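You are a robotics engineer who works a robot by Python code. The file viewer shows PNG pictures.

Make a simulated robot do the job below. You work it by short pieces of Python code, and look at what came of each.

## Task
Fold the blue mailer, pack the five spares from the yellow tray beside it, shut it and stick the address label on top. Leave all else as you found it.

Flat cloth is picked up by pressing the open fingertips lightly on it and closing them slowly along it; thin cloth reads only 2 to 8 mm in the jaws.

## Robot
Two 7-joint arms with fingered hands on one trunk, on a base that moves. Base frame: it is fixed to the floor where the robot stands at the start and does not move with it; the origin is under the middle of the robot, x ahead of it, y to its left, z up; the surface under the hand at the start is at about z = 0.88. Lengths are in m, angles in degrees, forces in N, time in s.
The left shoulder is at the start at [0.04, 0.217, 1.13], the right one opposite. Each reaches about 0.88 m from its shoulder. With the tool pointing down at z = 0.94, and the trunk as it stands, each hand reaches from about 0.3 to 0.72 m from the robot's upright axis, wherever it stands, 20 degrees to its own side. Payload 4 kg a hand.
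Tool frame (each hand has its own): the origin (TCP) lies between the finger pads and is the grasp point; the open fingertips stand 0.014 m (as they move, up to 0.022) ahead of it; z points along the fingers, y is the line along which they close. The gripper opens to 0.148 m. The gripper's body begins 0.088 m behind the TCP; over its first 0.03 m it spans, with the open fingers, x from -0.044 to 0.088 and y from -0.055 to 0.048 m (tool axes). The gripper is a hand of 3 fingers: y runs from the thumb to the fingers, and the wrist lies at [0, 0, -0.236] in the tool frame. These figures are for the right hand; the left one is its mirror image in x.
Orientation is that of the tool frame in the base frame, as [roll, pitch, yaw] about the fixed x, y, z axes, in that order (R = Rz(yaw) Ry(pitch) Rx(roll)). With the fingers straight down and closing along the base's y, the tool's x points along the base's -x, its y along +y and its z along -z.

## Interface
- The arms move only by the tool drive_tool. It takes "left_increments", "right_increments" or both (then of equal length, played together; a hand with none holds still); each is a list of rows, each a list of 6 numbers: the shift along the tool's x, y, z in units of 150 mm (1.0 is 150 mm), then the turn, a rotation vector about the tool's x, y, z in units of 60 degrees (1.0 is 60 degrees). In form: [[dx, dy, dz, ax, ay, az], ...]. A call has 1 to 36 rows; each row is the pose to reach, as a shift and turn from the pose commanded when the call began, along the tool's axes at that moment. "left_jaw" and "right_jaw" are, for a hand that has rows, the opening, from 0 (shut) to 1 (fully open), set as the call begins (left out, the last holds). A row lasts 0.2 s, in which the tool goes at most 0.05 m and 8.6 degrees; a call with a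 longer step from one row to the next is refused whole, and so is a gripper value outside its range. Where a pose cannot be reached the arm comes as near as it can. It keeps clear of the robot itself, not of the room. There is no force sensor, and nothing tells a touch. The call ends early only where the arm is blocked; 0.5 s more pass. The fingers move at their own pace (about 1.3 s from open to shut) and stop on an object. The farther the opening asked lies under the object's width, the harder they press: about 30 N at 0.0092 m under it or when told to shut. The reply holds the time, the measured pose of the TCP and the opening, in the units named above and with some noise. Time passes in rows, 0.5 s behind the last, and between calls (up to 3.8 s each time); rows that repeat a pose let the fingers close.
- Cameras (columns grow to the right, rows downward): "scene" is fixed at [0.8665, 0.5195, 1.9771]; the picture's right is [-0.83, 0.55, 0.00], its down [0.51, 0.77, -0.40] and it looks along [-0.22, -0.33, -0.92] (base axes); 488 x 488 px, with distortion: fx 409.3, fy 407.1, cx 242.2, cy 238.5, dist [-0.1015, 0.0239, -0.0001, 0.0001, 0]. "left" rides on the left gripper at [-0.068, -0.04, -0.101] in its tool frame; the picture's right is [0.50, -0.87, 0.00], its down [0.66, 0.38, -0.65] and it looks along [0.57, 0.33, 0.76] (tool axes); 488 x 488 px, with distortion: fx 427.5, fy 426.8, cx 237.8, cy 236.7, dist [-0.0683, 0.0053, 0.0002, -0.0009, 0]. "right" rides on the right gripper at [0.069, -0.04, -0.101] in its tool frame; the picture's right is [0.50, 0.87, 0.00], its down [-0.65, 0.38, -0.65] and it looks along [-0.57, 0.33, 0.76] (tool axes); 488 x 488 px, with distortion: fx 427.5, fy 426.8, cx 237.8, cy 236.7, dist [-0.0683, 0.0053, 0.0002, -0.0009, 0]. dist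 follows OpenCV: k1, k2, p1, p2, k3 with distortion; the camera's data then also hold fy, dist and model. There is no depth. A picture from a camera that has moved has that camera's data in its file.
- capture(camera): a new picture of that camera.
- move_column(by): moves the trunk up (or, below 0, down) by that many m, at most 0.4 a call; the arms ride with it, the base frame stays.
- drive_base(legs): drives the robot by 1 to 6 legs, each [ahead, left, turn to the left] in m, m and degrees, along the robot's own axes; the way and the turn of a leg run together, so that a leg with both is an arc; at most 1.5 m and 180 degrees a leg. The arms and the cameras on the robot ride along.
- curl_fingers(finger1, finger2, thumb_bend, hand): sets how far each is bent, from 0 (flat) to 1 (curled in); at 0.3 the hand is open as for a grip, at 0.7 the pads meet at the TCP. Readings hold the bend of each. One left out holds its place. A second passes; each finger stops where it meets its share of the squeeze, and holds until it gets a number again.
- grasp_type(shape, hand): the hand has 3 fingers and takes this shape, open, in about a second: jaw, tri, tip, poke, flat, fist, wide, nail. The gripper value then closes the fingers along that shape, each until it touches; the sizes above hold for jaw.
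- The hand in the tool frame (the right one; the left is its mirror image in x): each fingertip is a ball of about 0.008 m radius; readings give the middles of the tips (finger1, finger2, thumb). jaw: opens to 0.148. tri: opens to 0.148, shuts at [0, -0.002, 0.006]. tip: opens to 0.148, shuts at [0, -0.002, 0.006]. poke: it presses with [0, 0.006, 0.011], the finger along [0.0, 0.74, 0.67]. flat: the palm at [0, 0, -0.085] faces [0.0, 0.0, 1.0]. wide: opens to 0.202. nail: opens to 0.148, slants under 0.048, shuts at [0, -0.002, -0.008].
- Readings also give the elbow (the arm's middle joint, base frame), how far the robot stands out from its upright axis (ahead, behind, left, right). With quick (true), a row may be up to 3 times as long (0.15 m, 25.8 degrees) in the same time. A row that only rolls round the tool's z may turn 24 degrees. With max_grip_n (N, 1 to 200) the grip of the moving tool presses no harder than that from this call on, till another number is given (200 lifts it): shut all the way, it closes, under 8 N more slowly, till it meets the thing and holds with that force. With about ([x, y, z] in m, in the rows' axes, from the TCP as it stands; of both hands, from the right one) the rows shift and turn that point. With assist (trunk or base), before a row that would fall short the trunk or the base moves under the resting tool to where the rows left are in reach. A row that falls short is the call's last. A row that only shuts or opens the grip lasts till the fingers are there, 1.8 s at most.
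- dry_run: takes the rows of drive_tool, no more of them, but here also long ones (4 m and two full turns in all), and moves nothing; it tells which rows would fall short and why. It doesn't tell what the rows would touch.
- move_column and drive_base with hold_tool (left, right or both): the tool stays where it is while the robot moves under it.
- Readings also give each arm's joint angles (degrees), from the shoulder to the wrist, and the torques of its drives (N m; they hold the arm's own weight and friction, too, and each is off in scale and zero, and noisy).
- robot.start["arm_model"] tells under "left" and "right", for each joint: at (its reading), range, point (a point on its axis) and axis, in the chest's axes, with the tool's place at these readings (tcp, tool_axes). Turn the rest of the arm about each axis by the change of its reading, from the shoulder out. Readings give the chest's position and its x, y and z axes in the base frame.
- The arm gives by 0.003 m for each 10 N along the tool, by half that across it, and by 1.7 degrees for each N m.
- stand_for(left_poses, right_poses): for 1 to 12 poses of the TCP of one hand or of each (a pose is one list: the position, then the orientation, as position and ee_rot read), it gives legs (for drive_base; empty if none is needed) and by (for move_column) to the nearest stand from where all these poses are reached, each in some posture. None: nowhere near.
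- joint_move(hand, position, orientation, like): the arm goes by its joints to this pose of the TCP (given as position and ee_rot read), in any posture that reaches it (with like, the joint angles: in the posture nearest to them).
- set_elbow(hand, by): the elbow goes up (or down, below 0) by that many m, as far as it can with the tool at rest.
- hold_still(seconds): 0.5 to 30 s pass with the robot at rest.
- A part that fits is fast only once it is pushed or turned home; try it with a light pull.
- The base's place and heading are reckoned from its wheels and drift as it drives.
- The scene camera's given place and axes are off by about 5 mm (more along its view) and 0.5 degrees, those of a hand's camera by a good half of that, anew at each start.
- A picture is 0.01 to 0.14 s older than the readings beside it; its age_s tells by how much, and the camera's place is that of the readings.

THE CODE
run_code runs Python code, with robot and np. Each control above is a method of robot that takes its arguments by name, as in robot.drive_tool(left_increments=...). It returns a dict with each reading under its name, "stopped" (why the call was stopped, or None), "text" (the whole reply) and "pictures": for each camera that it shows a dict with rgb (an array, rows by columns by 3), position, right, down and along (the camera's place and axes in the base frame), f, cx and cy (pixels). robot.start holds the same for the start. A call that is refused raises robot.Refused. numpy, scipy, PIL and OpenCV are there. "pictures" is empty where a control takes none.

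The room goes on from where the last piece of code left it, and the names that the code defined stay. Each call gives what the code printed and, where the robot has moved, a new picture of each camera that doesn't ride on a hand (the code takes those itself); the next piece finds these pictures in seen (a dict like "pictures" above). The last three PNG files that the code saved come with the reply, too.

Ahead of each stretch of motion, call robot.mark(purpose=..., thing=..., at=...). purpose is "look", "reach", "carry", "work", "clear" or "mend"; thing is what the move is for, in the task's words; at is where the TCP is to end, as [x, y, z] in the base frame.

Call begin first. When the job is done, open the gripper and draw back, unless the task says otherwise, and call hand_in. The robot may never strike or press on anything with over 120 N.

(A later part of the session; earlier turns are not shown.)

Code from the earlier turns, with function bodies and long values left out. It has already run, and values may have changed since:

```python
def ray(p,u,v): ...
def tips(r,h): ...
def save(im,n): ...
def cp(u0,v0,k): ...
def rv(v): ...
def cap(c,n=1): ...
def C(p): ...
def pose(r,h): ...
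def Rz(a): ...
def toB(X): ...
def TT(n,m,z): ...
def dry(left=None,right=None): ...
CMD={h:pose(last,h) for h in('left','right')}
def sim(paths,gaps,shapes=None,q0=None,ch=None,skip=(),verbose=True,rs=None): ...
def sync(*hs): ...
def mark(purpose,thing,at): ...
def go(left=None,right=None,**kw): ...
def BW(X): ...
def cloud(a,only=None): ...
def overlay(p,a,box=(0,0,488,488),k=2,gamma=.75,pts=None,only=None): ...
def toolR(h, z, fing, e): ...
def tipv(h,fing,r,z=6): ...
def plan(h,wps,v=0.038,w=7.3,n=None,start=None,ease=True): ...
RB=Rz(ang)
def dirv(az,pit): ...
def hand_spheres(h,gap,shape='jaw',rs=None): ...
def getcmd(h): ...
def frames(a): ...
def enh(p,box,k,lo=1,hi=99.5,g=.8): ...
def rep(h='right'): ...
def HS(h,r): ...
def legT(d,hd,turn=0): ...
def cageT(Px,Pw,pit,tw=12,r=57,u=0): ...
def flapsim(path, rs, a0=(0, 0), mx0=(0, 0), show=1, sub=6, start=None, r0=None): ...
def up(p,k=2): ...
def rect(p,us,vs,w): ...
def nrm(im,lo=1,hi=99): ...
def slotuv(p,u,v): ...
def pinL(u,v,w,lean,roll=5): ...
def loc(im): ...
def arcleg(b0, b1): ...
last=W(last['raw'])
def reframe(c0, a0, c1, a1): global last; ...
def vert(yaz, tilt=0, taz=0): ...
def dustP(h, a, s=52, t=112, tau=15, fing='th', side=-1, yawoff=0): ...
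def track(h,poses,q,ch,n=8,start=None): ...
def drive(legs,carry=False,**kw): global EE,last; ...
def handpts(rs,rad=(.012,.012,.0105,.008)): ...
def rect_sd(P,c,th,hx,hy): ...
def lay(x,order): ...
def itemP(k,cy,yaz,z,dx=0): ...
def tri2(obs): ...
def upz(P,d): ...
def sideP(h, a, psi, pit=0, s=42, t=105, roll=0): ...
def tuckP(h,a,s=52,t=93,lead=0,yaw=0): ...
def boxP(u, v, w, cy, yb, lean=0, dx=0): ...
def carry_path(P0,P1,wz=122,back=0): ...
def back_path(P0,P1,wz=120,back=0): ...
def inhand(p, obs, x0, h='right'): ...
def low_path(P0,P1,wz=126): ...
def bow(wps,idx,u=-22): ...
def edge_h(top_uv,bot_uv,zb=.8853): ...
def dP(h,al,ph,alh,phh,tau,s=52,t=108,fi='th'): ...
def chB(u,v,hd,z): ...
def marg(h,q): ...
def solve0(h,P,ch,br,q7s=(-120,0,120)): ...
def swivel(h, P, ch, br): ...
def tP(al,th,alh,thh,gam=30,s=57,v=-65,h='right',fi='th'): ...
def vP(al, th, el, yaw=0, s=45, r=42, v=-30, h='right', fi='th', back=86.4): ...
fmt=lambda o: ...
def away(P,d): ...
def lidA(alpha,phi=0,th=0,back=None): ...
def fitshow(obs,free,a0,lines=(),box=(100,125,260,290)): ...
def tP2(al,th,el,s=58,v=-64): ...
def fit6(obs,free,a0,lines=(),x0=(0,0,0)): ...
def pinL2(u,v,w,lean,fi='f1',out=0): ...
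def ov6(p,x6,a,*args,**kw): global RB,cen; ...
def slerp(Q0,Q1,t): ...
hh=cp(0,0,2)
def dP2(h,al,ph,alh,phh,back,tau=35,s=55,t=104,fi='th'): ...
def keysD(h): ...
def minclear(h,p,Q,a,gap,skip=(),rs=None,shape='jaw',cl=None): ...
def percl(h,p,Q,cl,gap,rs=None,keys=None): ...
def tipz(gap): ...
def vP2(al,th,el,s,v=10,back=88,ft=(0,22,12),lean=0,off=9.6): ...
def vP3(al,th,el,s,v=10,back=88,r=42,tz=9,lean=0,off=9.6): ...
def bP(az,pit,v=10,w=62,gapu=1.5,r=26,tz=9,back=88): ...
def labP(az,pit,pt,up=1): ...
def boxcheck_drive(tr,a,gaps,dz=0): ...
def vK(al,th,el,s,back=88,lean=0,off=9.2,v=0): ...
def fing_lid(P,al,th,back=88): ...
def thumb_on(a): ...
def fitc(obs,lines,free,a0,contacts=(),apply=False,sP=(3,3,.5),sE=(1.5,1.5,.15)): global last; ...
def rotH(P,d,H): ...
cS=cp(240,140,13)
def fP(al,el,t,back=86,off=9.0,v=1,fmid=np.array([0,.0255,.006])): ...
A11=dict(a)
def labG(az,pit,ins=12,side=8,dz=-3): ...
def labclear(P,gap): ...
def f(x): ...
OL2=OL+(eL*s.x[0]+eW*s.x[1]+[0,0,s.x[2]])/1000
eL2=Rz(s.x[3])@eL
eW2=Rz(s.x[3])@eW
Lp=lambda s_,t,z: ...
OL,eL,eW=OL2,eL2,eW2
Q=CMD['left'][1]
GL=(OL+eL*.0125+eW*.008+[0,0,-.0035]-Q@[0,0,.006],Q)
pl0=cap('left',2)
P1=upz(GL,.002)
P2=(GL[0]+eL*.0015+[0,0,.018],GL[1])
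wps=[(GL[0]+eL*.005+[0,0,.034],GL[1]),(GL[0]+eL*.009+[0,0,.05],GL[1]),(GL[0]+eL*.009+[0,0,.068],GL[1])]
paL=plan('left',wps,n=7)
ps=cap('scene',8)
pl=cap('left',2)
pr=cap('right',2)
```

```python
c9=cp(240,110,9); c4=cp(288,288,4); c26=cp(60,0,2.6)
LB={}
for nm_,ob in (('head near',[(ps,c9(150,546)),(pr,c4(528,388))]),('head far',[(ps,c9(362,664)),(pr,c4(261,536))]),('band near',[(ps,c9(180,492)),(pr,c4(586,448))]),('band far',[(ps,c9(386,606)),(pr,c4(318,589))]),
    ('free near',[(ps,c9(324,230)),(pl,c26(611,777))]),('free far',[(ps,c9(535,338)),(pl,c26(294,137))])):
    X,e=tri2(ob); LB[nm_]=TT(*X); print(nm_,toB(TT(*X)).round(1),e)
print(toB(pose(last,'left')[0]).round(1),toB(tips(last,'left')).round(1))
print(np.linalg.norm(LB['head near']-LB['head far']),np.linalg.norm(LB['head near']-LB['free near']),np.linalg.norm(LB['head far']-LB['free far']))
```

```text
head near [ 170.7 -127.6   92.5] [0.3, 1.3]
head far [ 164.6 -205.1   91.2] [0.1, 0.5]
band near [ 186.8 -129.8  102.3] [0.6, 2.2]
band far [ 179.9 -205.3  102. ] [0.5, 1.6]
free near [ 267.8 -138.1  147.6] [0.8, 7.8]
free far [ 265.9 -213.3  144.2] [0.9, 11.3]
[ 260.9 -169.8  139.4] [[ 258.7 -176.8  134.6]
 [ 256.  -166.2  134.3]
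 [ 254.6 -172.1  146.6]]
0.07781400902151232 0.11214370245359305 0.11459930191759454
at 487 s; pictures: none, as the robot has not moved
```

```python
ac=LB['head near']-LB['head far']; ac2=LB['band near']-LB['band far']; acB=RB.T@(ac+ac2); yawL=np.degrees(np.arctan2(acB[1],acB[0]))-90; print('label yaw',yawL)
Q1=Rz(-yawL)@CMD['left'][1]; offH=Rz(-yawL)@np.array([-90.7,-1.3,-50.1]); HT=np.array([-53,-19,85.5]); TD=HT-offH; print(TD)
PL1=(BW(TD+[0,0,7]),Q1); p0,Q0=CMD['left']
paL=plan('left',[(p0+RB@[-.03,.025,.014],slerp(Q0,Q1,.15)),(BW(TD+[45,-28,20]),slerp(Q0,Q1,.85)),PL1],v=.034)
R32=32; GAP32=.048
def sP(uf,el,wf,v=-19):
    Q=toolR('right',dirv(0,el),'th',dirv(0,el+90)); return BW([uf,v,wf])-Q@[0,R32/2000,.006],Q
PR1=sP(-52,92,132); paR=plan('right',[PR1],n=5)
sim({'left':paL,'right':paR},{'left':.002,'right':GAP32}); print(len(paL),[toB(P[0]+RB@(offH/1000)).round(0).tolist() for P in paL])
if dry(paL,paR):
    mark('carry','address label (onto the lid)',PL1[0])
    r=go(left=paL,right=paR,right_jaw=GAP32/.148)
    ps=cap('scene',8); pl=cap('left',2); pr=cap('right',3)
    tg=BW(np.array([[u,v,85.3] for u in(-53,59) for v in(-57,19)]))
    save(overlay(ps,A11,(120,120,280,260),6,pts=tg,only=('lid','front')),'s.png'); save(overlay(pl,A11,(0,0,488,488),2,pts=tg,only=('lid','front')),'l.png'); save(overlay(pr,A11,(0,0,488,488),2,pts=tg,only=('lid','front')),'r.png')
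```

```text
label yaw -4.834674452645345
[ 37.26772754 -10.06034873 135.6       ]
left 11 rows err 0.0001 q [  63.   32.  -60.  112. -123.   42.   -6.] elb [ 0.16 -0.55  0.99] wr [ 0.39 -0.41  1.09]
right 5 rows err 0.0001 q [ 108.   29.  -97.   85.  144. -117.    6.] elb [ 0.91 -0.46  1.23] wr [ 0.69 -0.3   1.26]
   l-disp 54 f1@0 | a- 63 f2tip/f1@10
11 [[162.0, -170.0, 94.0], [141.0, -153.0, 102.0], [119.0, -136.0, 103.0], [96.0, -119.0, 104.0], [73.0, -102.0, 105.0], [49.0, -86.0, 105.0], [26.0, -69.0, 105.0], [2.0, -53.0, 105.0], [-22.0, -38.0, 104.0], [-44.0, -25.0, 96.0], [-53.0, -19.0, 92.0]]
DRY: ok
left B [ 37.1 -11.  142.3] err [-0.2 -0.9 -0.3] ang 0.3 gap 0.0021 q [  66.   33.  -64.  112. -121.   38.   -4.] elbT [ 0.15 -0.54  1.01]
right B [-68.  -18.6 138.1] err [-0.2  0.4 -0.4] ang 0.3 gap 0.048 q [ 110.   29.  -99.   86.  144. -116.    4.] elbT [ 0.91 -0.46  1.24]
at 490 s; pictures: scene, s.png, l.png, r.png
```

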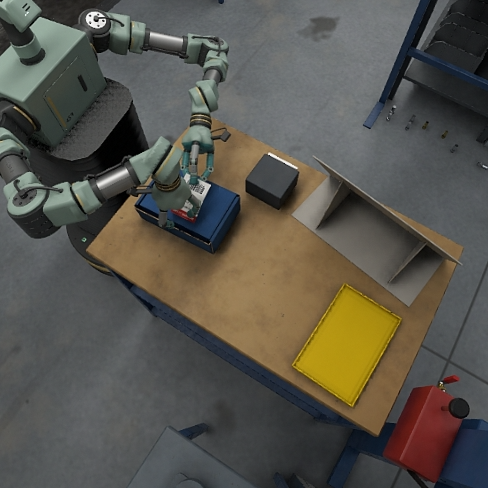

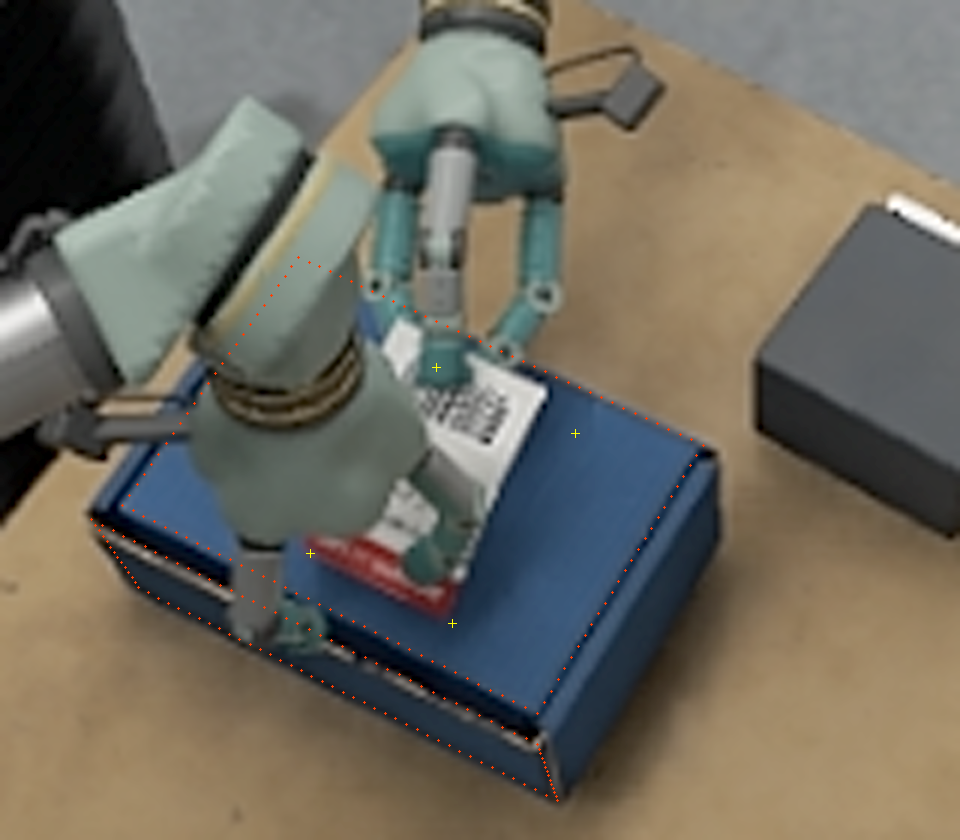

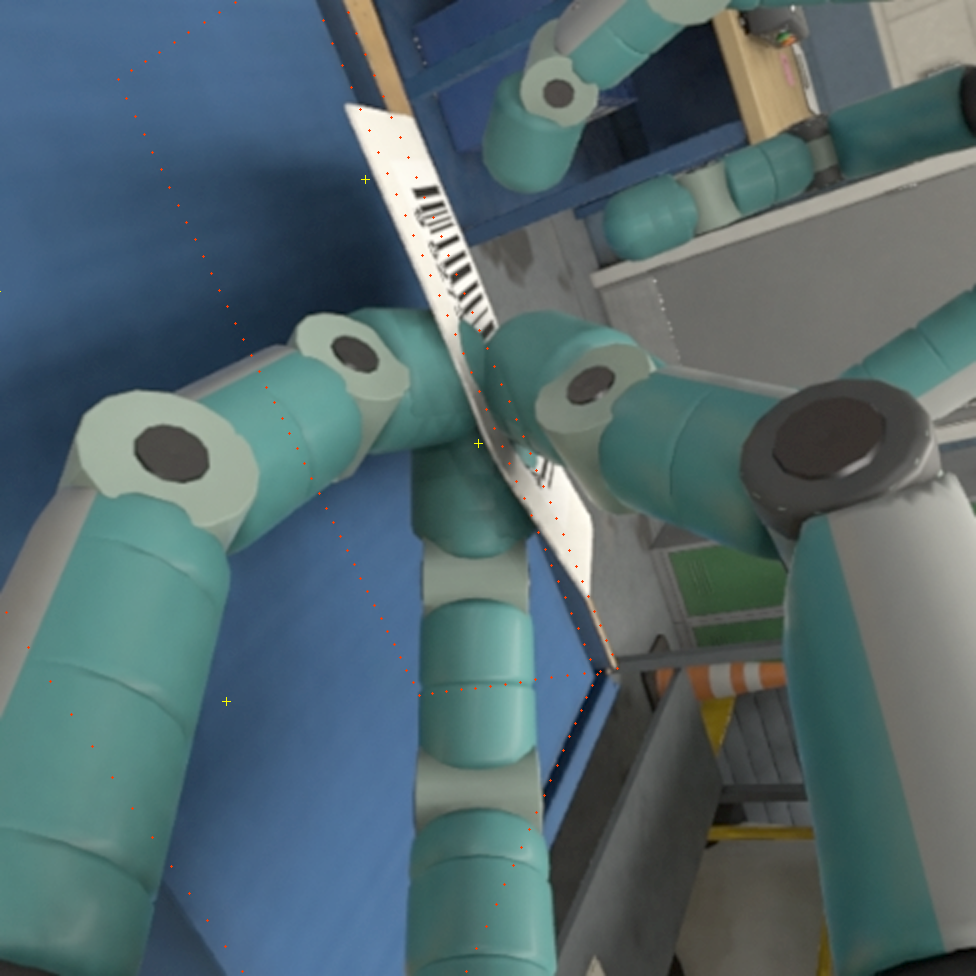

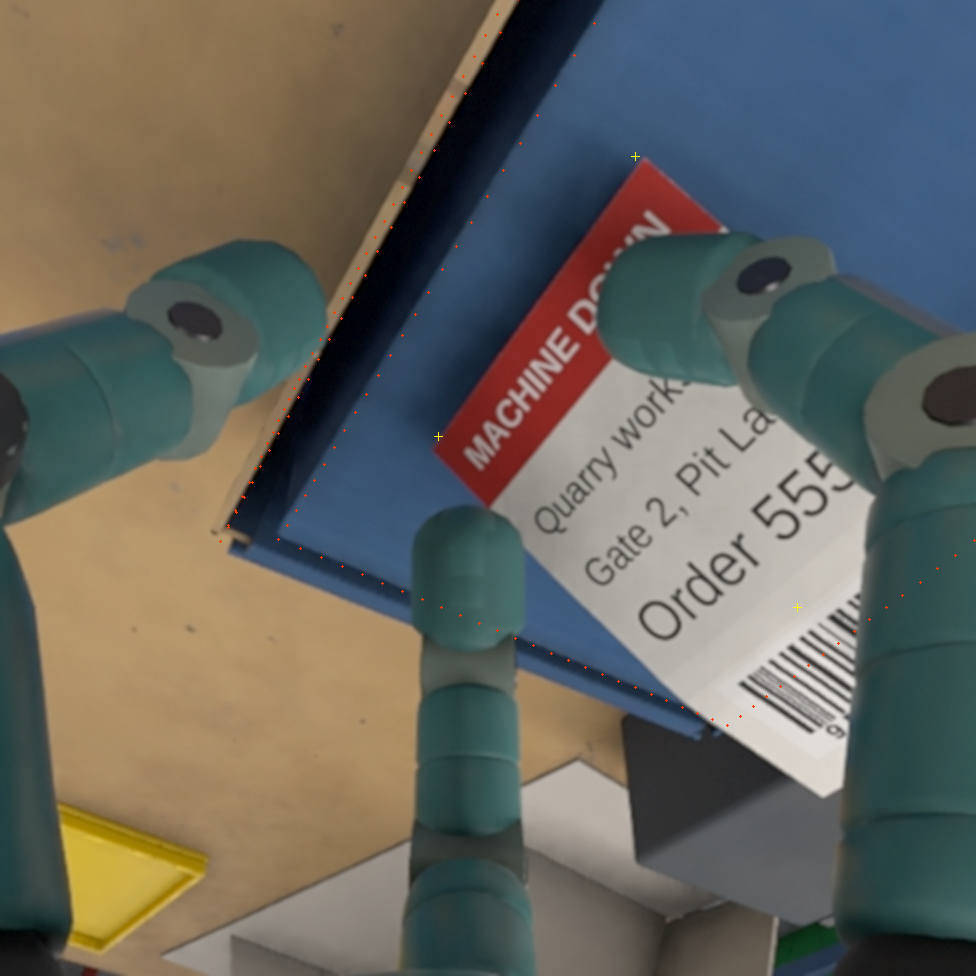

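```python
def pitchL(Q,d):
    ax=RB@np.array([0,-1.,0]); return rv(ax*np.radians(d))@Q
Q2=pitchL(Q1,6); print((RB.T@Q1[:,2]).round(2),(RB.T@Q2[:,2]).round(2))
pin=np.array([0,-.002,.006]); pin0=toB(BW(TD)+Q1@pin); print('pinch at touch',pin0.round(1))
def pinP(du,w,Q): return BW([pin0[0]+du,pin0[1],w])-Q@pin,Q
wps=[pinP(0,pin0[2],Q1),pinP(4.8,122.5,slerp(Q1,Q2,.5)),pinP(8,109.5,Q2)]
A12={**A11,'lid':180-A11['back']}; cl=cloud(A12)
print(percl('left',*wps[-1],cl,.004),percl('left',*wps[-1],cl,.018), minclear('left',*wps[-1],None,.018,cl=cl))
paL=plan('left',wps,n=6)
PD=sP(-43,100,92.2); paR=[CMD['right']]*2+plan('right',[sP(-46,98,106),PD],n=6)
print(percl('right',*PD,cl,GAP32)); sim({'left':paL,'right':paR},{'left':.002,'right':GAP32})
```

```text
[-0.89 -0.37 -0.26] [-0.86 -0.37 -0.35]
pinch at touch [ 31.4 -12.5 136. ]
{'lid:f2': 6} {'back:f1': 8, 'lid:f2': 4, 'lid:f1': 6} (np.float64(3.8), 'lid:f2')
{'lid:f2': -1, 'lid:f1': -1}
left 6 rows err 0.0001 q [  62.   32.  -61.  112. -125.   47.  -10.] elb [ 0.16 -0.55  0.99] wr [ 0.39 -0.41  1.07]
right 8 rows err 0.0000 q [ 107.   24. -102.   85.  140. -118.   10.] elb [ 0.88 -0.45  1.22] wr [ 0.65 -0.3   1.22]
   a- 58 th/f1@7
at 490 s; pictures: none, as the robot has not moved
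```

```python
mark('work','address label (lay it on the lid and press its header)',PD[0])
r0=last
r=go(left=paL,right=paR)
ps=cap('scene',8); pl=cap('left',2); pr=cap('right',3)
for h in CMD: rep(h)
save(overlay(ps,None,(120,120,280,260),6,pts=tg),'s.png'); save(enh(pl,(0,0,488,488),2,lo=0,hi=100),'l.png'); save(overlay(pr,A12,(0,0,488,488),2,pts=tg,only=('lid',)),'r.png')
```

```text
left B [ 45.2 -11.3 110.2] err [-0.1 -1.2  0.5] ang 0.4 gap 0.0022 q [  67.   34.  -68.  112. -123.   41.   -6.] elbT [ 0.15 -0.55  1.01]
right B [-56.9 -19.1 101.3] err [ 0.9 -0.1  0.4] ang 0.5 gap 0.0485 q [ 108.   24. -103.   86.  140. -116.    8.] elbT [ 0.88 -0.44  1.23]
[[44.0, -18.5, 105.3], [40.5, -8.1, 104.6], [38.4, -14.0, 116.8]] [0.71, 0.71, 0.69] F [1.9 0.7 0.7] other [-56.9 -19.1 101.3] []
[[-42.0, 8.9, 93.0], [-42.0, -45.9, 92.0], [-89.6, -18.9, 100.9]] [0.57, 0.57, 0.57] F [0.3 0.2 0.9] other [ 45.2 -11.3 110.2] []
at 492 s; pictures: scene, s.png, l.png, r.png
```

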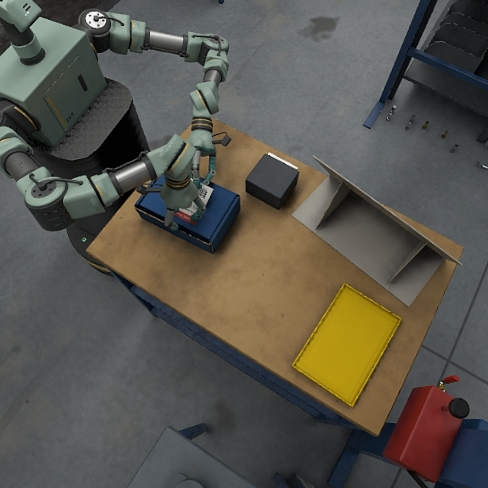

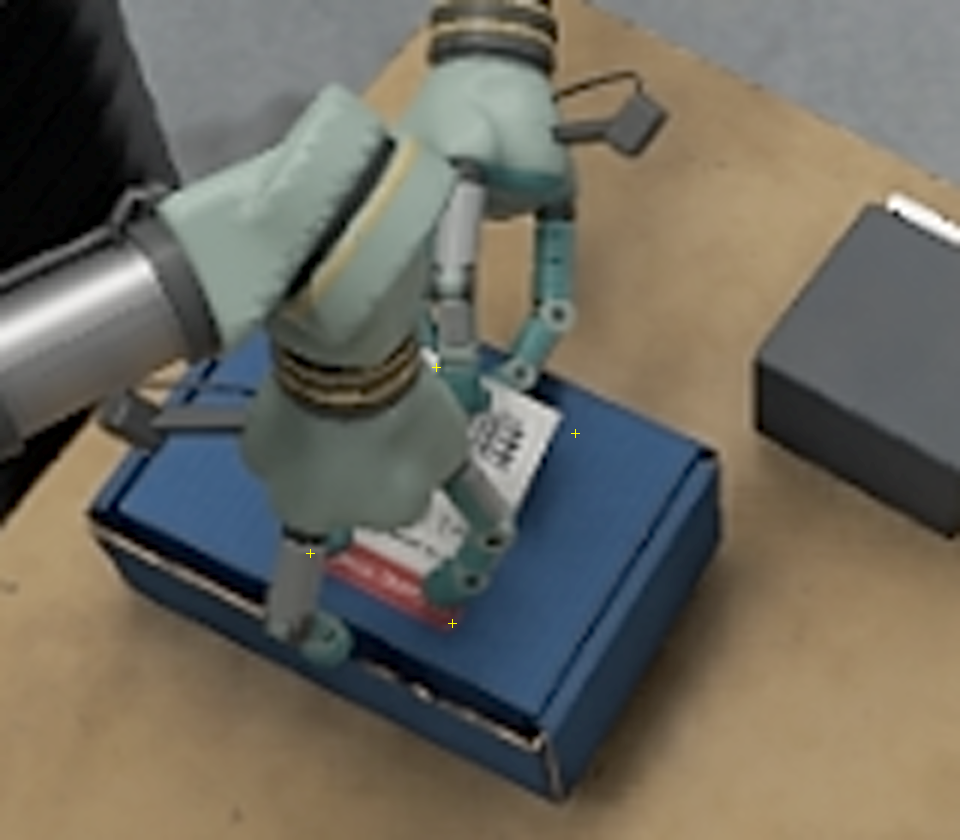

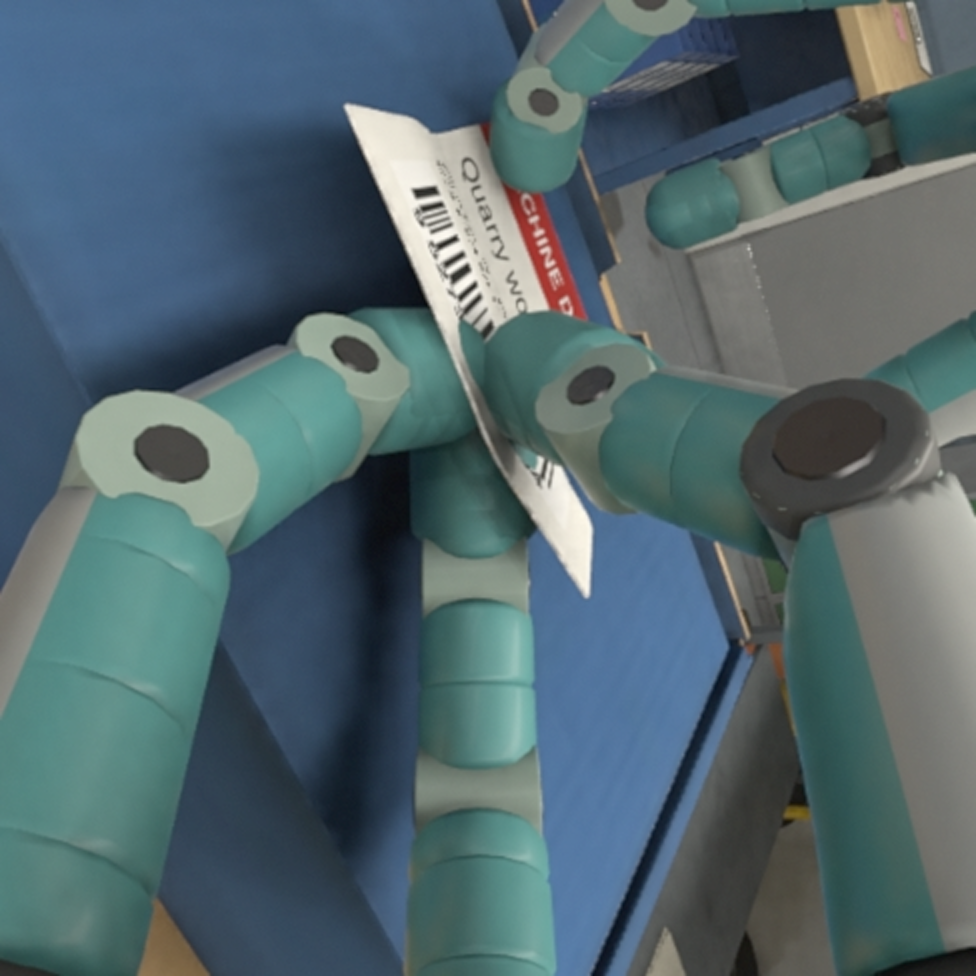

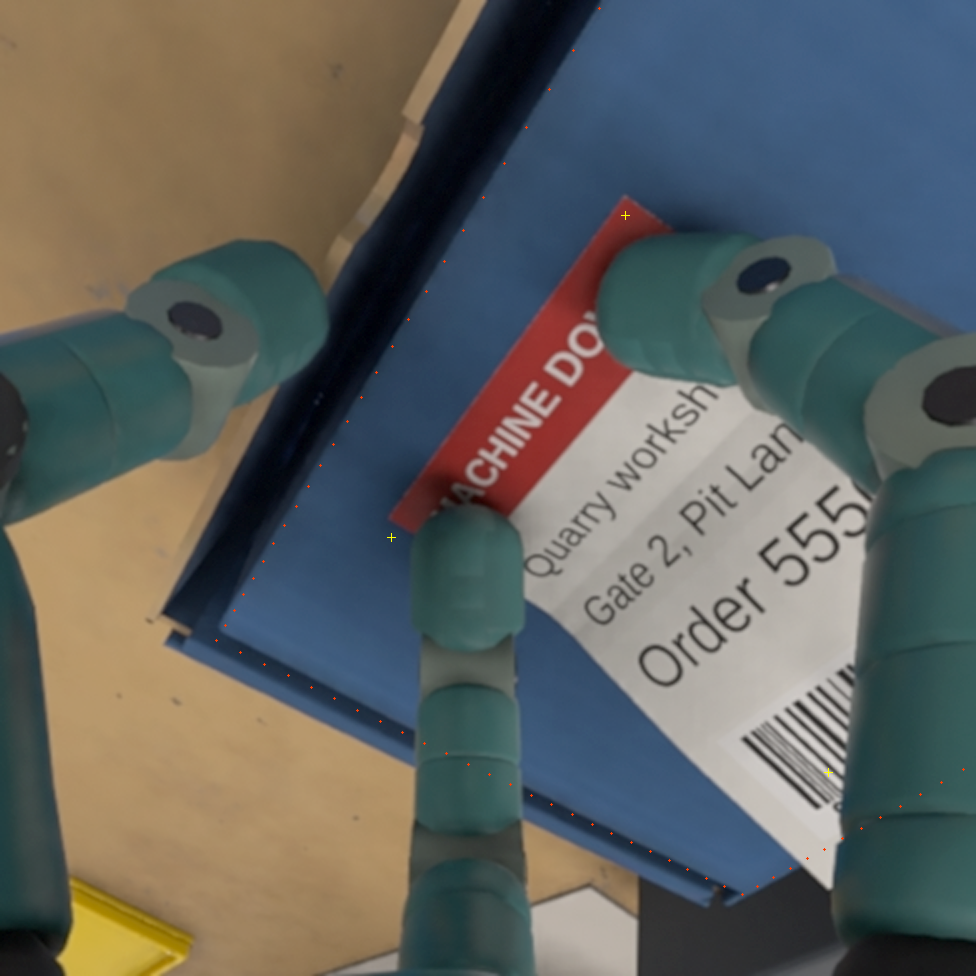

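```python
GL18=.018
PB2=bP(195,35,v=-19,w=64,gapu=1.0,r=17,tz=6,back=88); print(toB(PB2[0]).round(1),percl('left',*PB2,cl,GL18))
p0,Q0=CMD['left']
w0=(p0+RB@[0,0,.0015],Q0)
paL=[w0,w0]+plan('left',[(p0+RB@[.035,0,.0015],Q0),(BW([113,-13,105]),slerp(Q0,PB2[1],.3)),(BW([119,-15,72]),slerp(Q0,PB2[1],.8)),PB2],start=w0,n=9)
print([minclear('left',*P,None,GL18,cl=cl) for P in paL]); sim({'left':paL},{'left':GL18,'right':GAP32})
if dry(paL,None):
    mark('clear','address label (let go of its free end)',PB2[0])
    r=go(left=paL,left_jaw=GL18/.202)
    ps=cap('scene',8); pl=cap('left',2); pr=cap('right',3)
    for h in CMD: rep(h)
    save(overlay(ps,None,(120,120,280,260),6,pts=tg),'s.png'); save(enh(pl,(0,0,488,488),2,lo=0,hi=100),'l.png'); save(overlay(pr,A12,(0,0,488,488),2,pts=tg,only=('lid',)),'r.png')
```

```text
[106.5 -15.2  53.1] {'back:th': 1, 'lid:th': 5}
[(np.float64(5.2), 'lid:f2'), (np.float64(5.2), 'lid:f2'), (np.float64(5.3), 'lid:f2'), (np.float64(5.4), 'lid:f2'), (np.float64(5.5), 'lid:f2'), (np.float64(13.1), 'back:f2tip'), (np.float64(17.5), 'back:f2tip'), (np.float64(18.4), 'back:thtip'), (np.float64(13.0), 'back:thtip'), (np.float64(5.8), 'back:thtip'), (np.float64(0.6), 'back:thtip')]
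left 11 rows err 0.0001 q [  68.   38.  -68.  102. -103.   57.  -36.] elb [ 0.13 -0.55  1.02] wr [ 0.34 -0.37  1.07]
   l-disp 57 f1@10 | l-table 36 f1tip@10 | a- 59 thtip/f2@0
DRY: ok
STOP stopped in row 11 (left hand): the arm was blocked; the commanded pose is now the measured one
left B [107.5 -16.7 106.2] err [ 1.  -1.5 53.1] ang 2.9 gap 0.0187 q [ 77.  40. -72. 104. -98.  53. -32.] elbT [ 0.12 -0.55  1.07]
[[113.7, -30.1, 92.0], [106.3, -4.4, 91.1], [93.4, -19.5, 115.5]] [0.64, 0.65, 0.65] F [-3.4  6.2 23.4] other [-59.1 -17.7 101.6] []
[[-44.2, 10.2, 93.3], [-44.1, -44.9, 93.5], [-91.9, -17.6, 101.2]] [0.57, 0.57, 0.57] F [ 0.8 -0.7 -1. ] other [107.5 -16.7 106.2] []
at 496 s; pictures: scene, s.png, l.png, r.png
```

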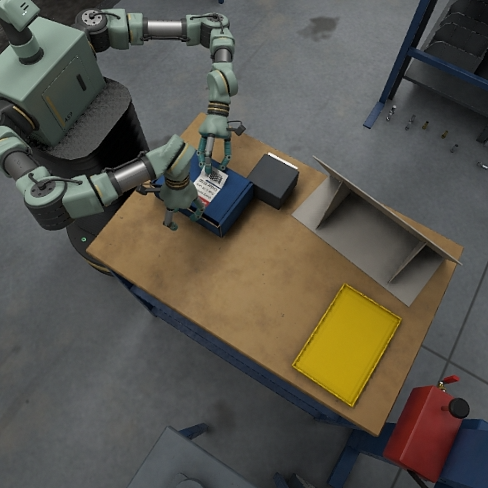

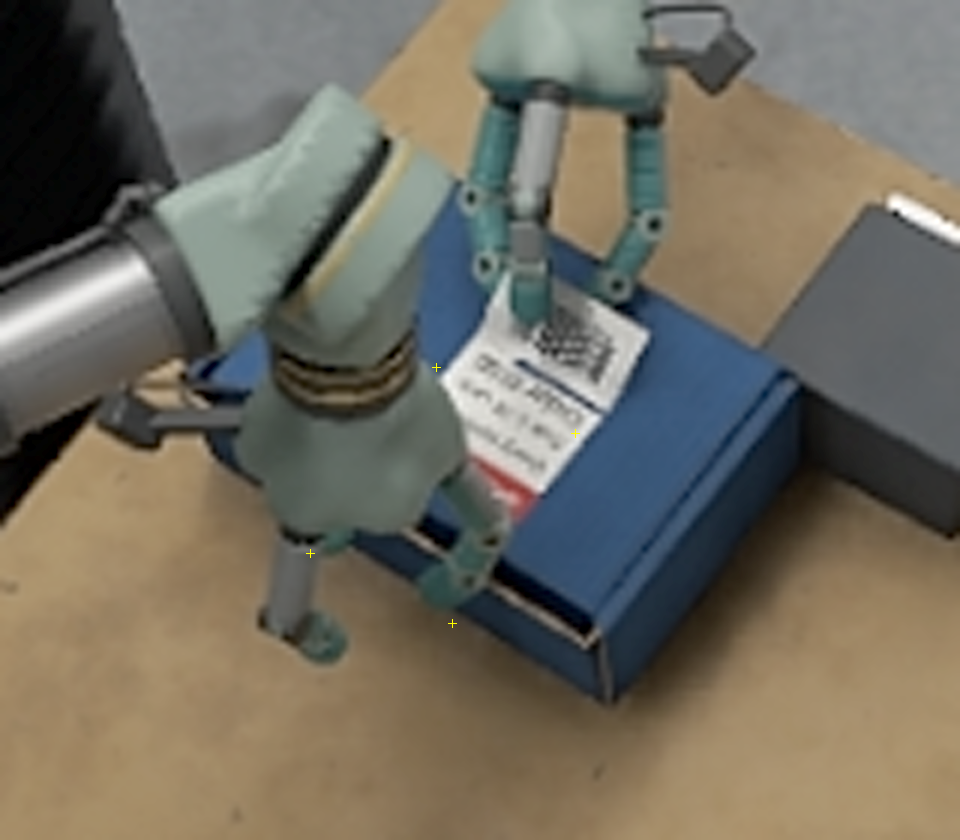

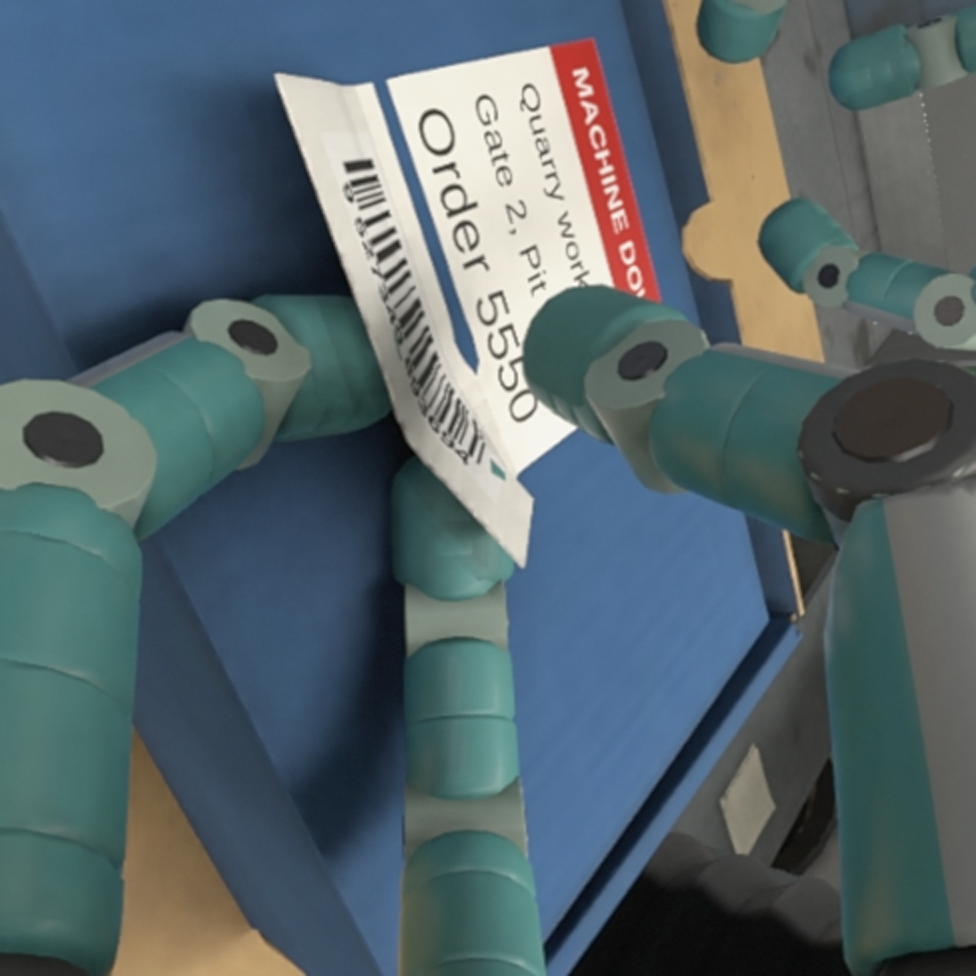

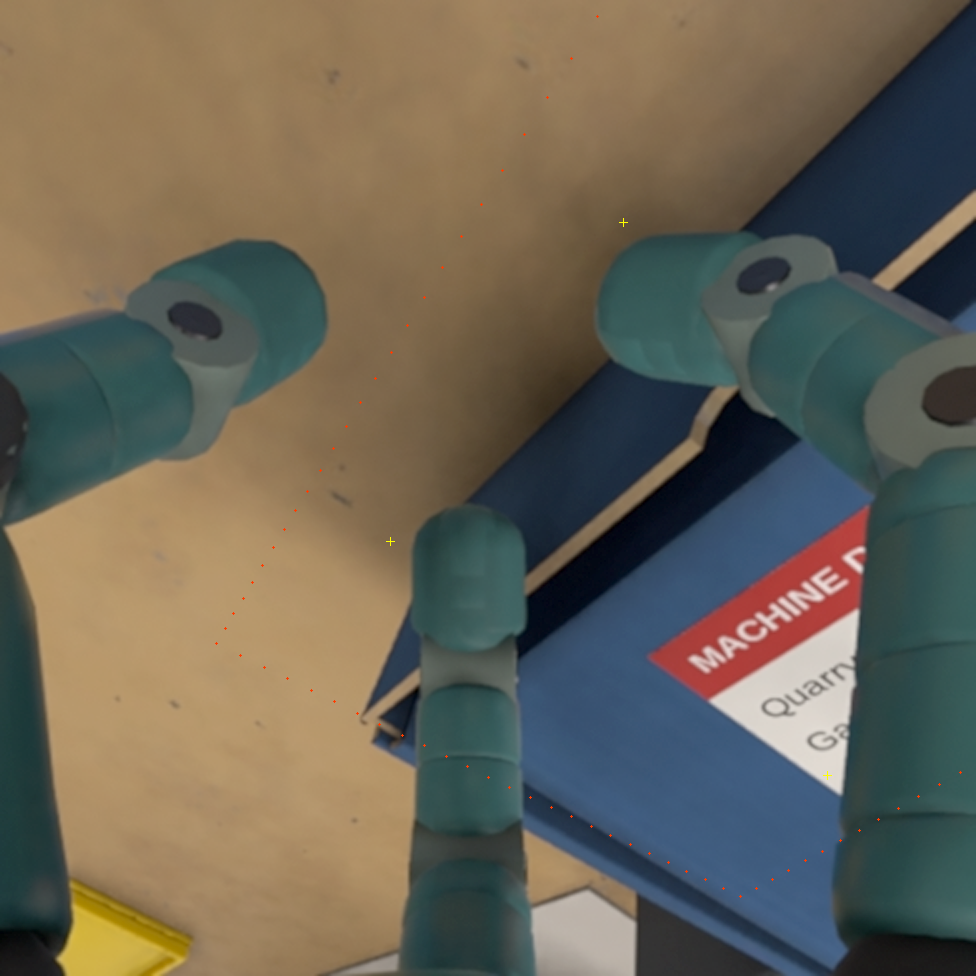

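```python
print(r['text'][:1500])
ps=cap('scene',16); pl=cap('left',4); pr=cap('right',4)
save(enh(ps,(140,135,310,245),5.6,g=.7),'s.png')
save(enh(pl,(120,10,340,310),3.3,lo=0,hi=100,g=1),'l.png')
for nm_,s_ in (('disp -n near',(328,180)),('disp +n near',(78,520)),('disp +n far',(525,762)),('disp -n far',(772,410))): print(nm_,cS(*s_))
save(enh(ps,(240,140,305,212),13,lo=0,hi=100,g=.8),'d.png')
```

```text
time_s: 496.2
left_position: [0.6226, -0.0843, 0.9883]
left_ee_rot: [-123.1, 2.1, -44.9]
left_finger_gap: 0.0187
left_shape: wide
left_bend: [0.64, 0.65, 0.65]
left_fingertips: [[-0.014, 0.0137, 0.006], [0.0127, 0.0135, 0.0062], [0.0008, -0.0156, 0.0069]]
left_joint angles: [76.7, 39.6, -72.5, 104.4, -98.1, 52.9, -32.5]
left_joint torques: [5.47, 4.3, -3.84, -3.36, -2.22, 2.38, -0.08]
left_elbow: [0.3659, -0.4765, 1.0681]
right_position: [0.7671, -0.0015, 0.9837]
right_ee_rot: [-169.9, -0.2, -60.2]
right_finger_gap: 0.0485
right_shape: jaw
right_bend: [0.57, 0.57, 0.57]
right_fingertips: [[0.0278, 0.0163, 0.0057], [-0.0273, 0.016, 0.0053], [0.0003, -0.0322, 0.0062]]
right_joint angles: [107.7, 24.0, -103.2, 85.0, 140.3, -116.1, 8.0]
right_joint torques: [17.02, -0.22, 5.43, -1.63, -0.04, -0.3, -0.03]
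right_elbow: [1.0082, -0.0572, 1.2297]
left joints allow a turn about the tool's z of: [140.0, -210.0]
trunk travel left (down, up): [-0.299, 0.206]
robot x, y, heading: [0.907, -0.5506, 120.5]
stands out: [0.611, 0.276, 0.5, 0.412]
chest position: [0.9035, -0.5479, 1.1286]
chest axes: [[-0.5075, 0.8616, -0.0013], [-0.8616, -0.5075, 0.0002], [-0.0005, 0.0012, 1.0]]
stopped in row 11 (left hand): the arm was blocked; the commanded pose is now the measured one
disp -n near [264.76923077 153.38461538]
disp +n near [245.53846154 179.53846154]
disp +n far [279.92307692 198.15384615]
disp -n far [298.92307692 171.07692308]
at 496 s; pictures: s.png, l.png, d.png
```

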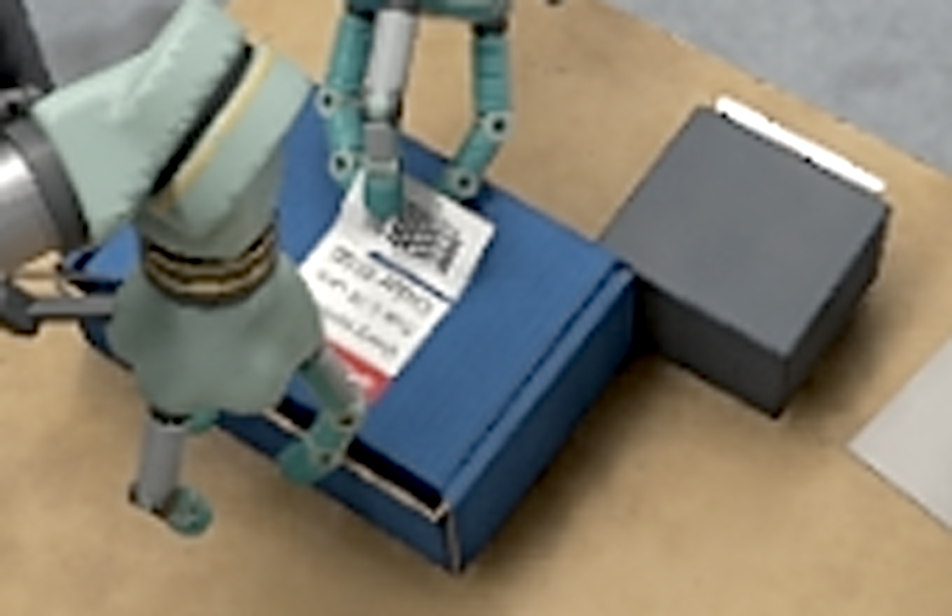

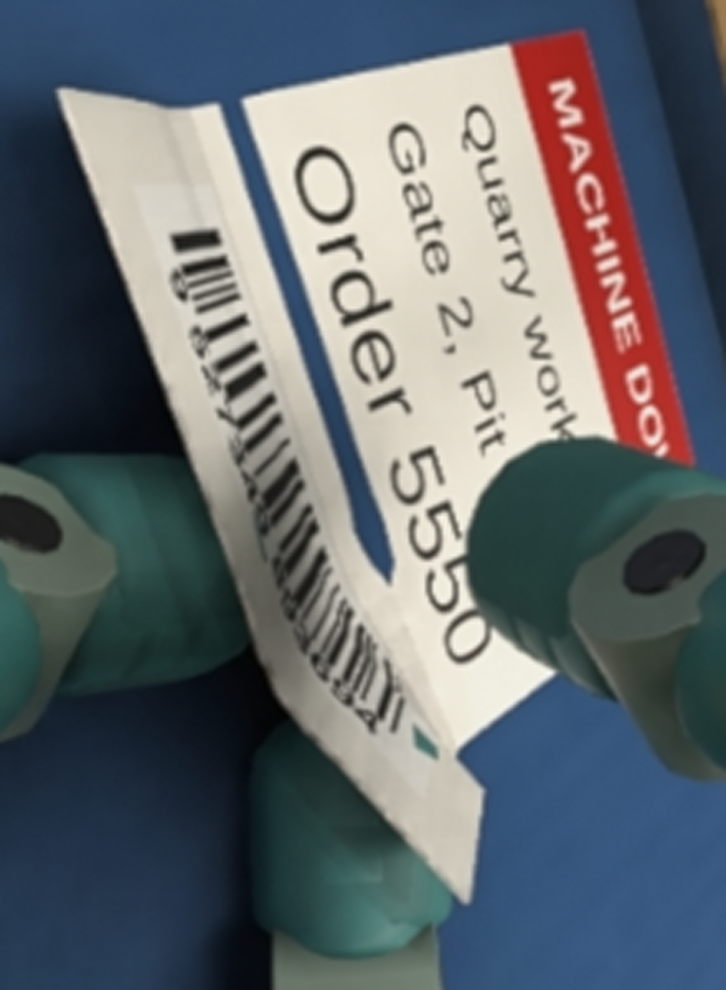

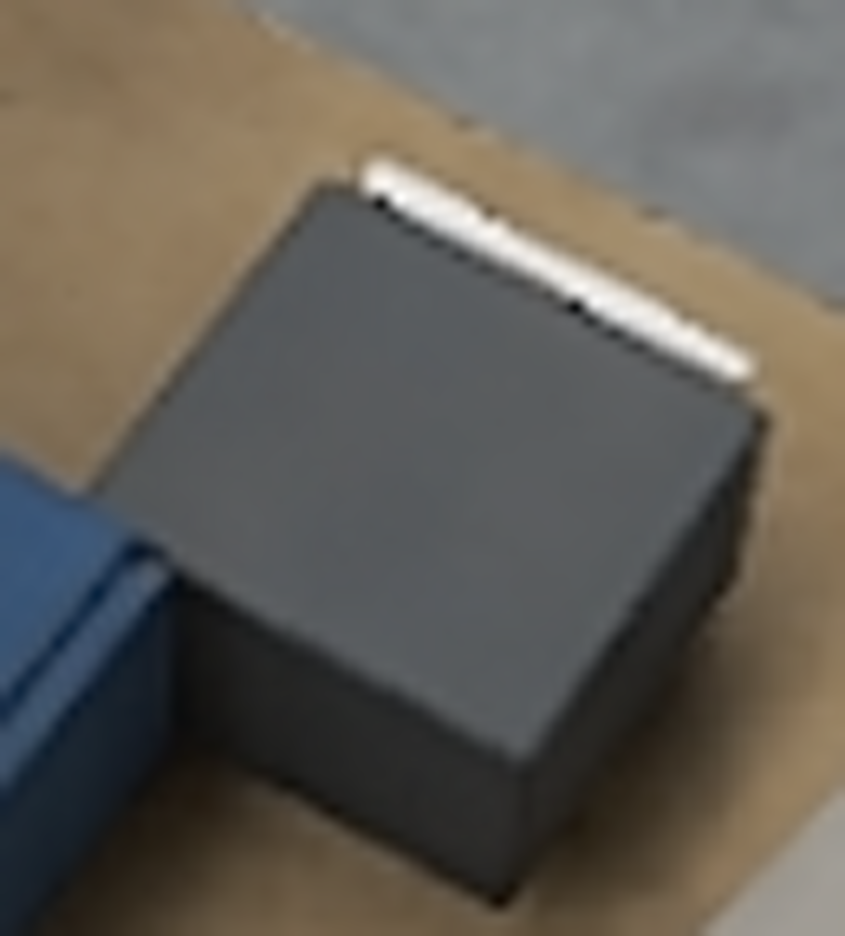

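```python
c56=cp(140,135,5.6); c13=cp(240,140,13)
obs=[('base',-79.5,-123,ps,c56(459,573)),('front',82.5,-120,ps,c56(443,516)),('lid',154,-112,ps,c56(441,489)),('lid',0,-112,ps,c13(138,540)),('base',79.5,-123,ps,c13(178,735)),('front',82.5,120,ps,c56(60,272)),
('front',82.5,-120,pr,hh(362,717)),('lid',154,112,pl,hh(770,617)),('front',82.5,120,pl,hh(799,614))]
lines=[('lid',(154,112),(154,-112),pr,hh(800,440)),('lid',(154,112),(154,-112),pr,hh(530,650)),('front',(82.5,120),(82.5,-120),pr,hh(975,200)),('base',(-79.5,120),(-79.5,-120),pr,hh(970,0)),('base',(-79.5,120),(-79.5,-120),pr,hh(470,500)),
('lid',(0,112),(0,-112),pl,hh(0,215)),('lid',(0,112),(0,-112),pl,hh(365,975)),('lid',(154,112),(154,-112),pl,hh(622,0)),('base',(79.5,120),(79.5,-120),pl,hh(135,725)),('lid',(0,112),(0,-112),ps,c13(0,445))]
x,a=fit6(obs,['back','lid','front'],A12,lines=lines,x0=(60,0,0)); print(180-a['back']-a['lid'])
a=fitc(obs,lines,['back','lid','front'],A12,[],apply=False,sP=(200,50,20))
```

```text
res [-0.1  1.1 -1.8 -0.   0.2 -0.6  0.4 -0.  -1.   3.4 -0.5  0.8  1.1  0.2
 -0.9 -0.2  0.1 -0.7  0.8  0.7  0.3  0.6 -0.2 -0.3 -2.9  0.4  1.1 -1.1] 
shift [67.8 -5.8 -2.6] rot [-0.3  0.8 -6.6] corner heights FR FL BR BL [np.float64(-0.7), np.float64(-2.4), np.float64(-2.8), np.float64(-4.5)] {'back': 87.9, 'lid': 93.9, 'front': 85.5}
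-1.8340636686230312
res [ 0.2  0.5 -1.8 -0.2  0.7 -0.6  1.  -0.9 -0.7  2.7 -0.4  0.2  0.3  0.3
 -0.3 -0.1  0.9 -0.4  0.4  0.2  0.6  1.1  0.2 -1.4 -2.8  0.4  0.7 -0.2] shift [69.3 -6.1] turn -6.71 drift [ 0.6 -0.4] 0.01 {'back': 87.8, 'lid': 94.7, 'front': 85.5} alpha -2.5
at 496 s; pictures: none, as the robot has not moved
```

```python
a=fitc(obs,lines,['back','lid','front'],A12,[],apply=True,sP=(200,50,20)); A13=dict(a)
sync('left'); getcmd('left'); getcmd('right')
def onlid(p,uv,a):
    o,e1,e2,n=frames(a)['lid']; q=C(p); d=ray(q,*uv); X0=BW(o-1.9*n); nW=RB@n; return toB(q['position']+d*((X0-q['position'])@nW)/(d@nW)).round(1)
c33=cp(120,10,3.3)
for nm_,p_,uv in(('head far L',pl,c33(584,31)),('band far L',pl,c33(511,44)),('stripe far a',pl,c33(243,98)),('stripe far b',pl,c33(219,103)),('fold far',pl,c33(168,108)),('stripe near',pl,c33(456,752)),('stripe tip',pl,c33(391,580)),('head far R',pr,hh(648,657)),('band far R',pr,hh(708,700)),('stripe far S',ps,c56(450,302))):
    print(nm_,onlid(p_,uv,A13))
for nm_,ob in(('free far',[(ps,c56(495,228)),(pl,c33(57,89))]),('free near',[(ps,c56(362,170)),(pl,c33(471,904))])):
    X,e=tri2(ob); print(nm_,toB(TT(*X)).round(1),e)
for h in CMD: print(h,toB(CMD[h][0]).round(1),toB(tips(last,h)).round(1),(RB.T@CMD[h][1][:,2]).round(2))
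print(percl('left',*CMD['left'],cloud(A13),.018),percl('right',*CMD['right'],cloud(A13),.048))
o,e1,e2,n=frames(A13)['lid']; print([(u,(o+e1*(o[0]-u)/-e1[0]-1.75*n)[2].round(1)) for u in(-54,0,58)])
```

```text
res [ 0.2  0.5 -1.8 -0.2  0.7 -0.6  1.  -0.9 -0.7  2.7 -0.4  0.2  0.3  0.3
 -0.3 -0.1  0.9 -0.4  0.4  0.2  0.6  1.1  0.2 -1.4 -2.8  0.4  0.7 -0.2] shift [69.3 -6.1] turn -6.71 drift [ 0.6 -0.4] 0.01 {'back': 87.8, 'lid': 94.7, 'front': 85.5} alpha -2.5
box T [ 0.5605 -0.3128  0.8821] yaw T -182.77
left cmd-meas [  2.3  -0.3 -11.6] 0.0
right cmd-meas [ 1.4 -1.2 -2.1] 0.0
head far L [-54.  -54.5  79.5]
band far L [-35.8 -54.7  80.3]
stripe far a [ 14.6 -55.1  82.4]
stripe far b [ 18.2 -55.1  82.6]
fold far [ 25.2 -55.7  82.9]
stripe near [15.5 19.6 82.5]
stripe tip [16.7 -2.7 82.5]
head far R [-53.6 -57.5  79.5]
band far R [-35.5 -57.4  80.3]
stripe far S [ 12.6 -54.9  82.3]
free far [ 51.8 -55.7 101.4] [0.1, 0.9]
free near [ 41.1  21.3 103.2] [0.5, 4.7]
left [42.2 -6.7 94.6] [[ 47.7 -18.9  92. ]
 [ 37.3   5.7  91.1]
 [ 26.2 -10.8 115.5]] [-0.77 -0.34 -0.55]
right [-124.   -28.1   99.6] [[-113.9    2.6   93.3]
 [-107.3  -52.1   93.5]
 [-158.   -30.6  101.2]] [-0.17 -0.02 -0.98]
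{'back:f2': 8, 'back:f1': -1, 'lid:f2': -7, 'lid:f1': -7} {}
[(-54, np.float64(79.3)), (0, np.float64(81.6)), (58, np.float64(84.1))]
at 496 s; pictures: scene
```

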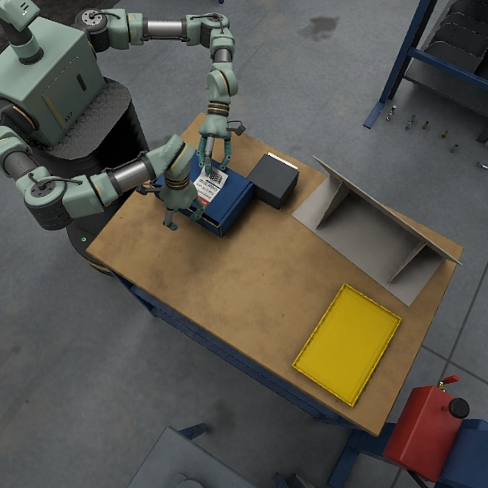

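```python
VL=-17.5
wl=lambda u: 81.6+u*.0433
PP=sP(4,87.6,wl(4)+8-4,v=VL)
p0,Q0=CMD['right']
paR=plan('right',[(p0+[0,0,.014],Q0),sP(-50,92,108,v=-20),sP(0,88,102,v=VL),PP],n=9,v=.03)
pL,QL=CMD['left']; PLu=(pL+RB@[.0,0,.0155],QL); paL=plan('left',[PLu],n=4)
cl=cloud(A13); print([minclear('right',*P,None,.048,cl=cl) for P in paR])
sim({'left':paL,'right':paR},{'left':.018,'right':.048})
Hs,nm=hand_spheres('right',.048); XR=PP[0]+Hs[:,:3]@PP[1].T; Hl,nl=hand_spheres('left',.018); pm,Qm=pose(last,'left'); XL=pm+[0,0,.004]+Hl[:,:3]@Qm.T
d=np.linalg.norm(XR[:,None]-XL[None],axis=-1)-Hs[:,3,None]-Hl[None,:,3]; i,j=np.unravel_index(d.argmin(),d.shape); print(d.min(),nm[i],nl[j])
```

```text
[(np.float64(18.3), 'front:f2tip'), (np.float64(18.6), 'front:f2tip'), (np.float64(15.7), 'front:f1tip'), (np.float64(20.7), 'lid:f1tip'), (np.float64(18.5), 'front:thtip'), (np.float64(18.2), 'lid:f2tip'), (np.float64(14.4), 'lid:f1tip'), (np.float64(4.6), 'lid:f1tip'), (np.float64(-3.6), 'lid:thtip')]
left 4 rows err 0.0000 q [ 75.  39. -70. 104. -99.  55. -34.] elb [ 0.12 -0.55  1.06] wr [ 0.33 -0.38  1.12]
right 9 rows err 0.0001 q [ 101.   16.  -94.   79.  136. -108.   15.] elb [ 0.83 -0.43  1.2 ] wr [ 0.58 -0.3   1.21]
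   l-disp 62 f1@0 | l-table 80 f2@0 | r-table 77 thtip@8 | a- 13 f2tip/f1@8
0.010796395757019975 f1 f2tip
at 496 s; pictures: none, as the robot has not moved
```

```python
if dry(paL,paR):
    mark('mend','address label (hold it down so the left fingers can come off)',PP[0])
    r=go(left=paL,right=paR)
    ps=cap('scene',8); pl=cap('left',3); pr=cap('right',3)
    for h in CMD: rep(h)
    save(enh(ps,(140,135,310,245),5.6,g=.7),'s.png'); save(enh(pl,(0,0,488,488),2,lo=0,hi=100),'l.png'); save(overlay(pr,A13,(0,0,488,488),2,only=('lid','front')),'r.png')
```

```text
DRY: ok
left B [ 41.9  -7.3 110.7] err [-0.3 -0.5  0.6] ang 0.9 gap 0.0173 q [ 78.  40. -73. 105. -98.  54. -32.] elbT [ 0.12 -0.55  1.08]
right B [-10.9 -16.2  95.7] err [1.4 1.3 4.6] ang 0.3 gap 0.049 q [ 105.   16.  -98.   80.  138. -104.   14.] elbT [ 0.83 -0.43  1.22]
[[48.4, -21.1, 100.4], [36.4, 4.6, 100.0], [28.2, -11.8, 119.8]] [0.65, 0.65, 0.65] F [-0.9 -1.5 -0.2] other [-10.9 -16.2  95.7] []
[[5.0, 10.4, 92.0], [5.3, -43.6, 91.1], [-42.8, -15.9, 88.3]] [0.58, 0.57, 0.57] F [-2.1 -0.8  5.8] other [ 41.9  -7.3 110.7] []
at 499 s; pictures: scene, s.png, l.png, r.png
```

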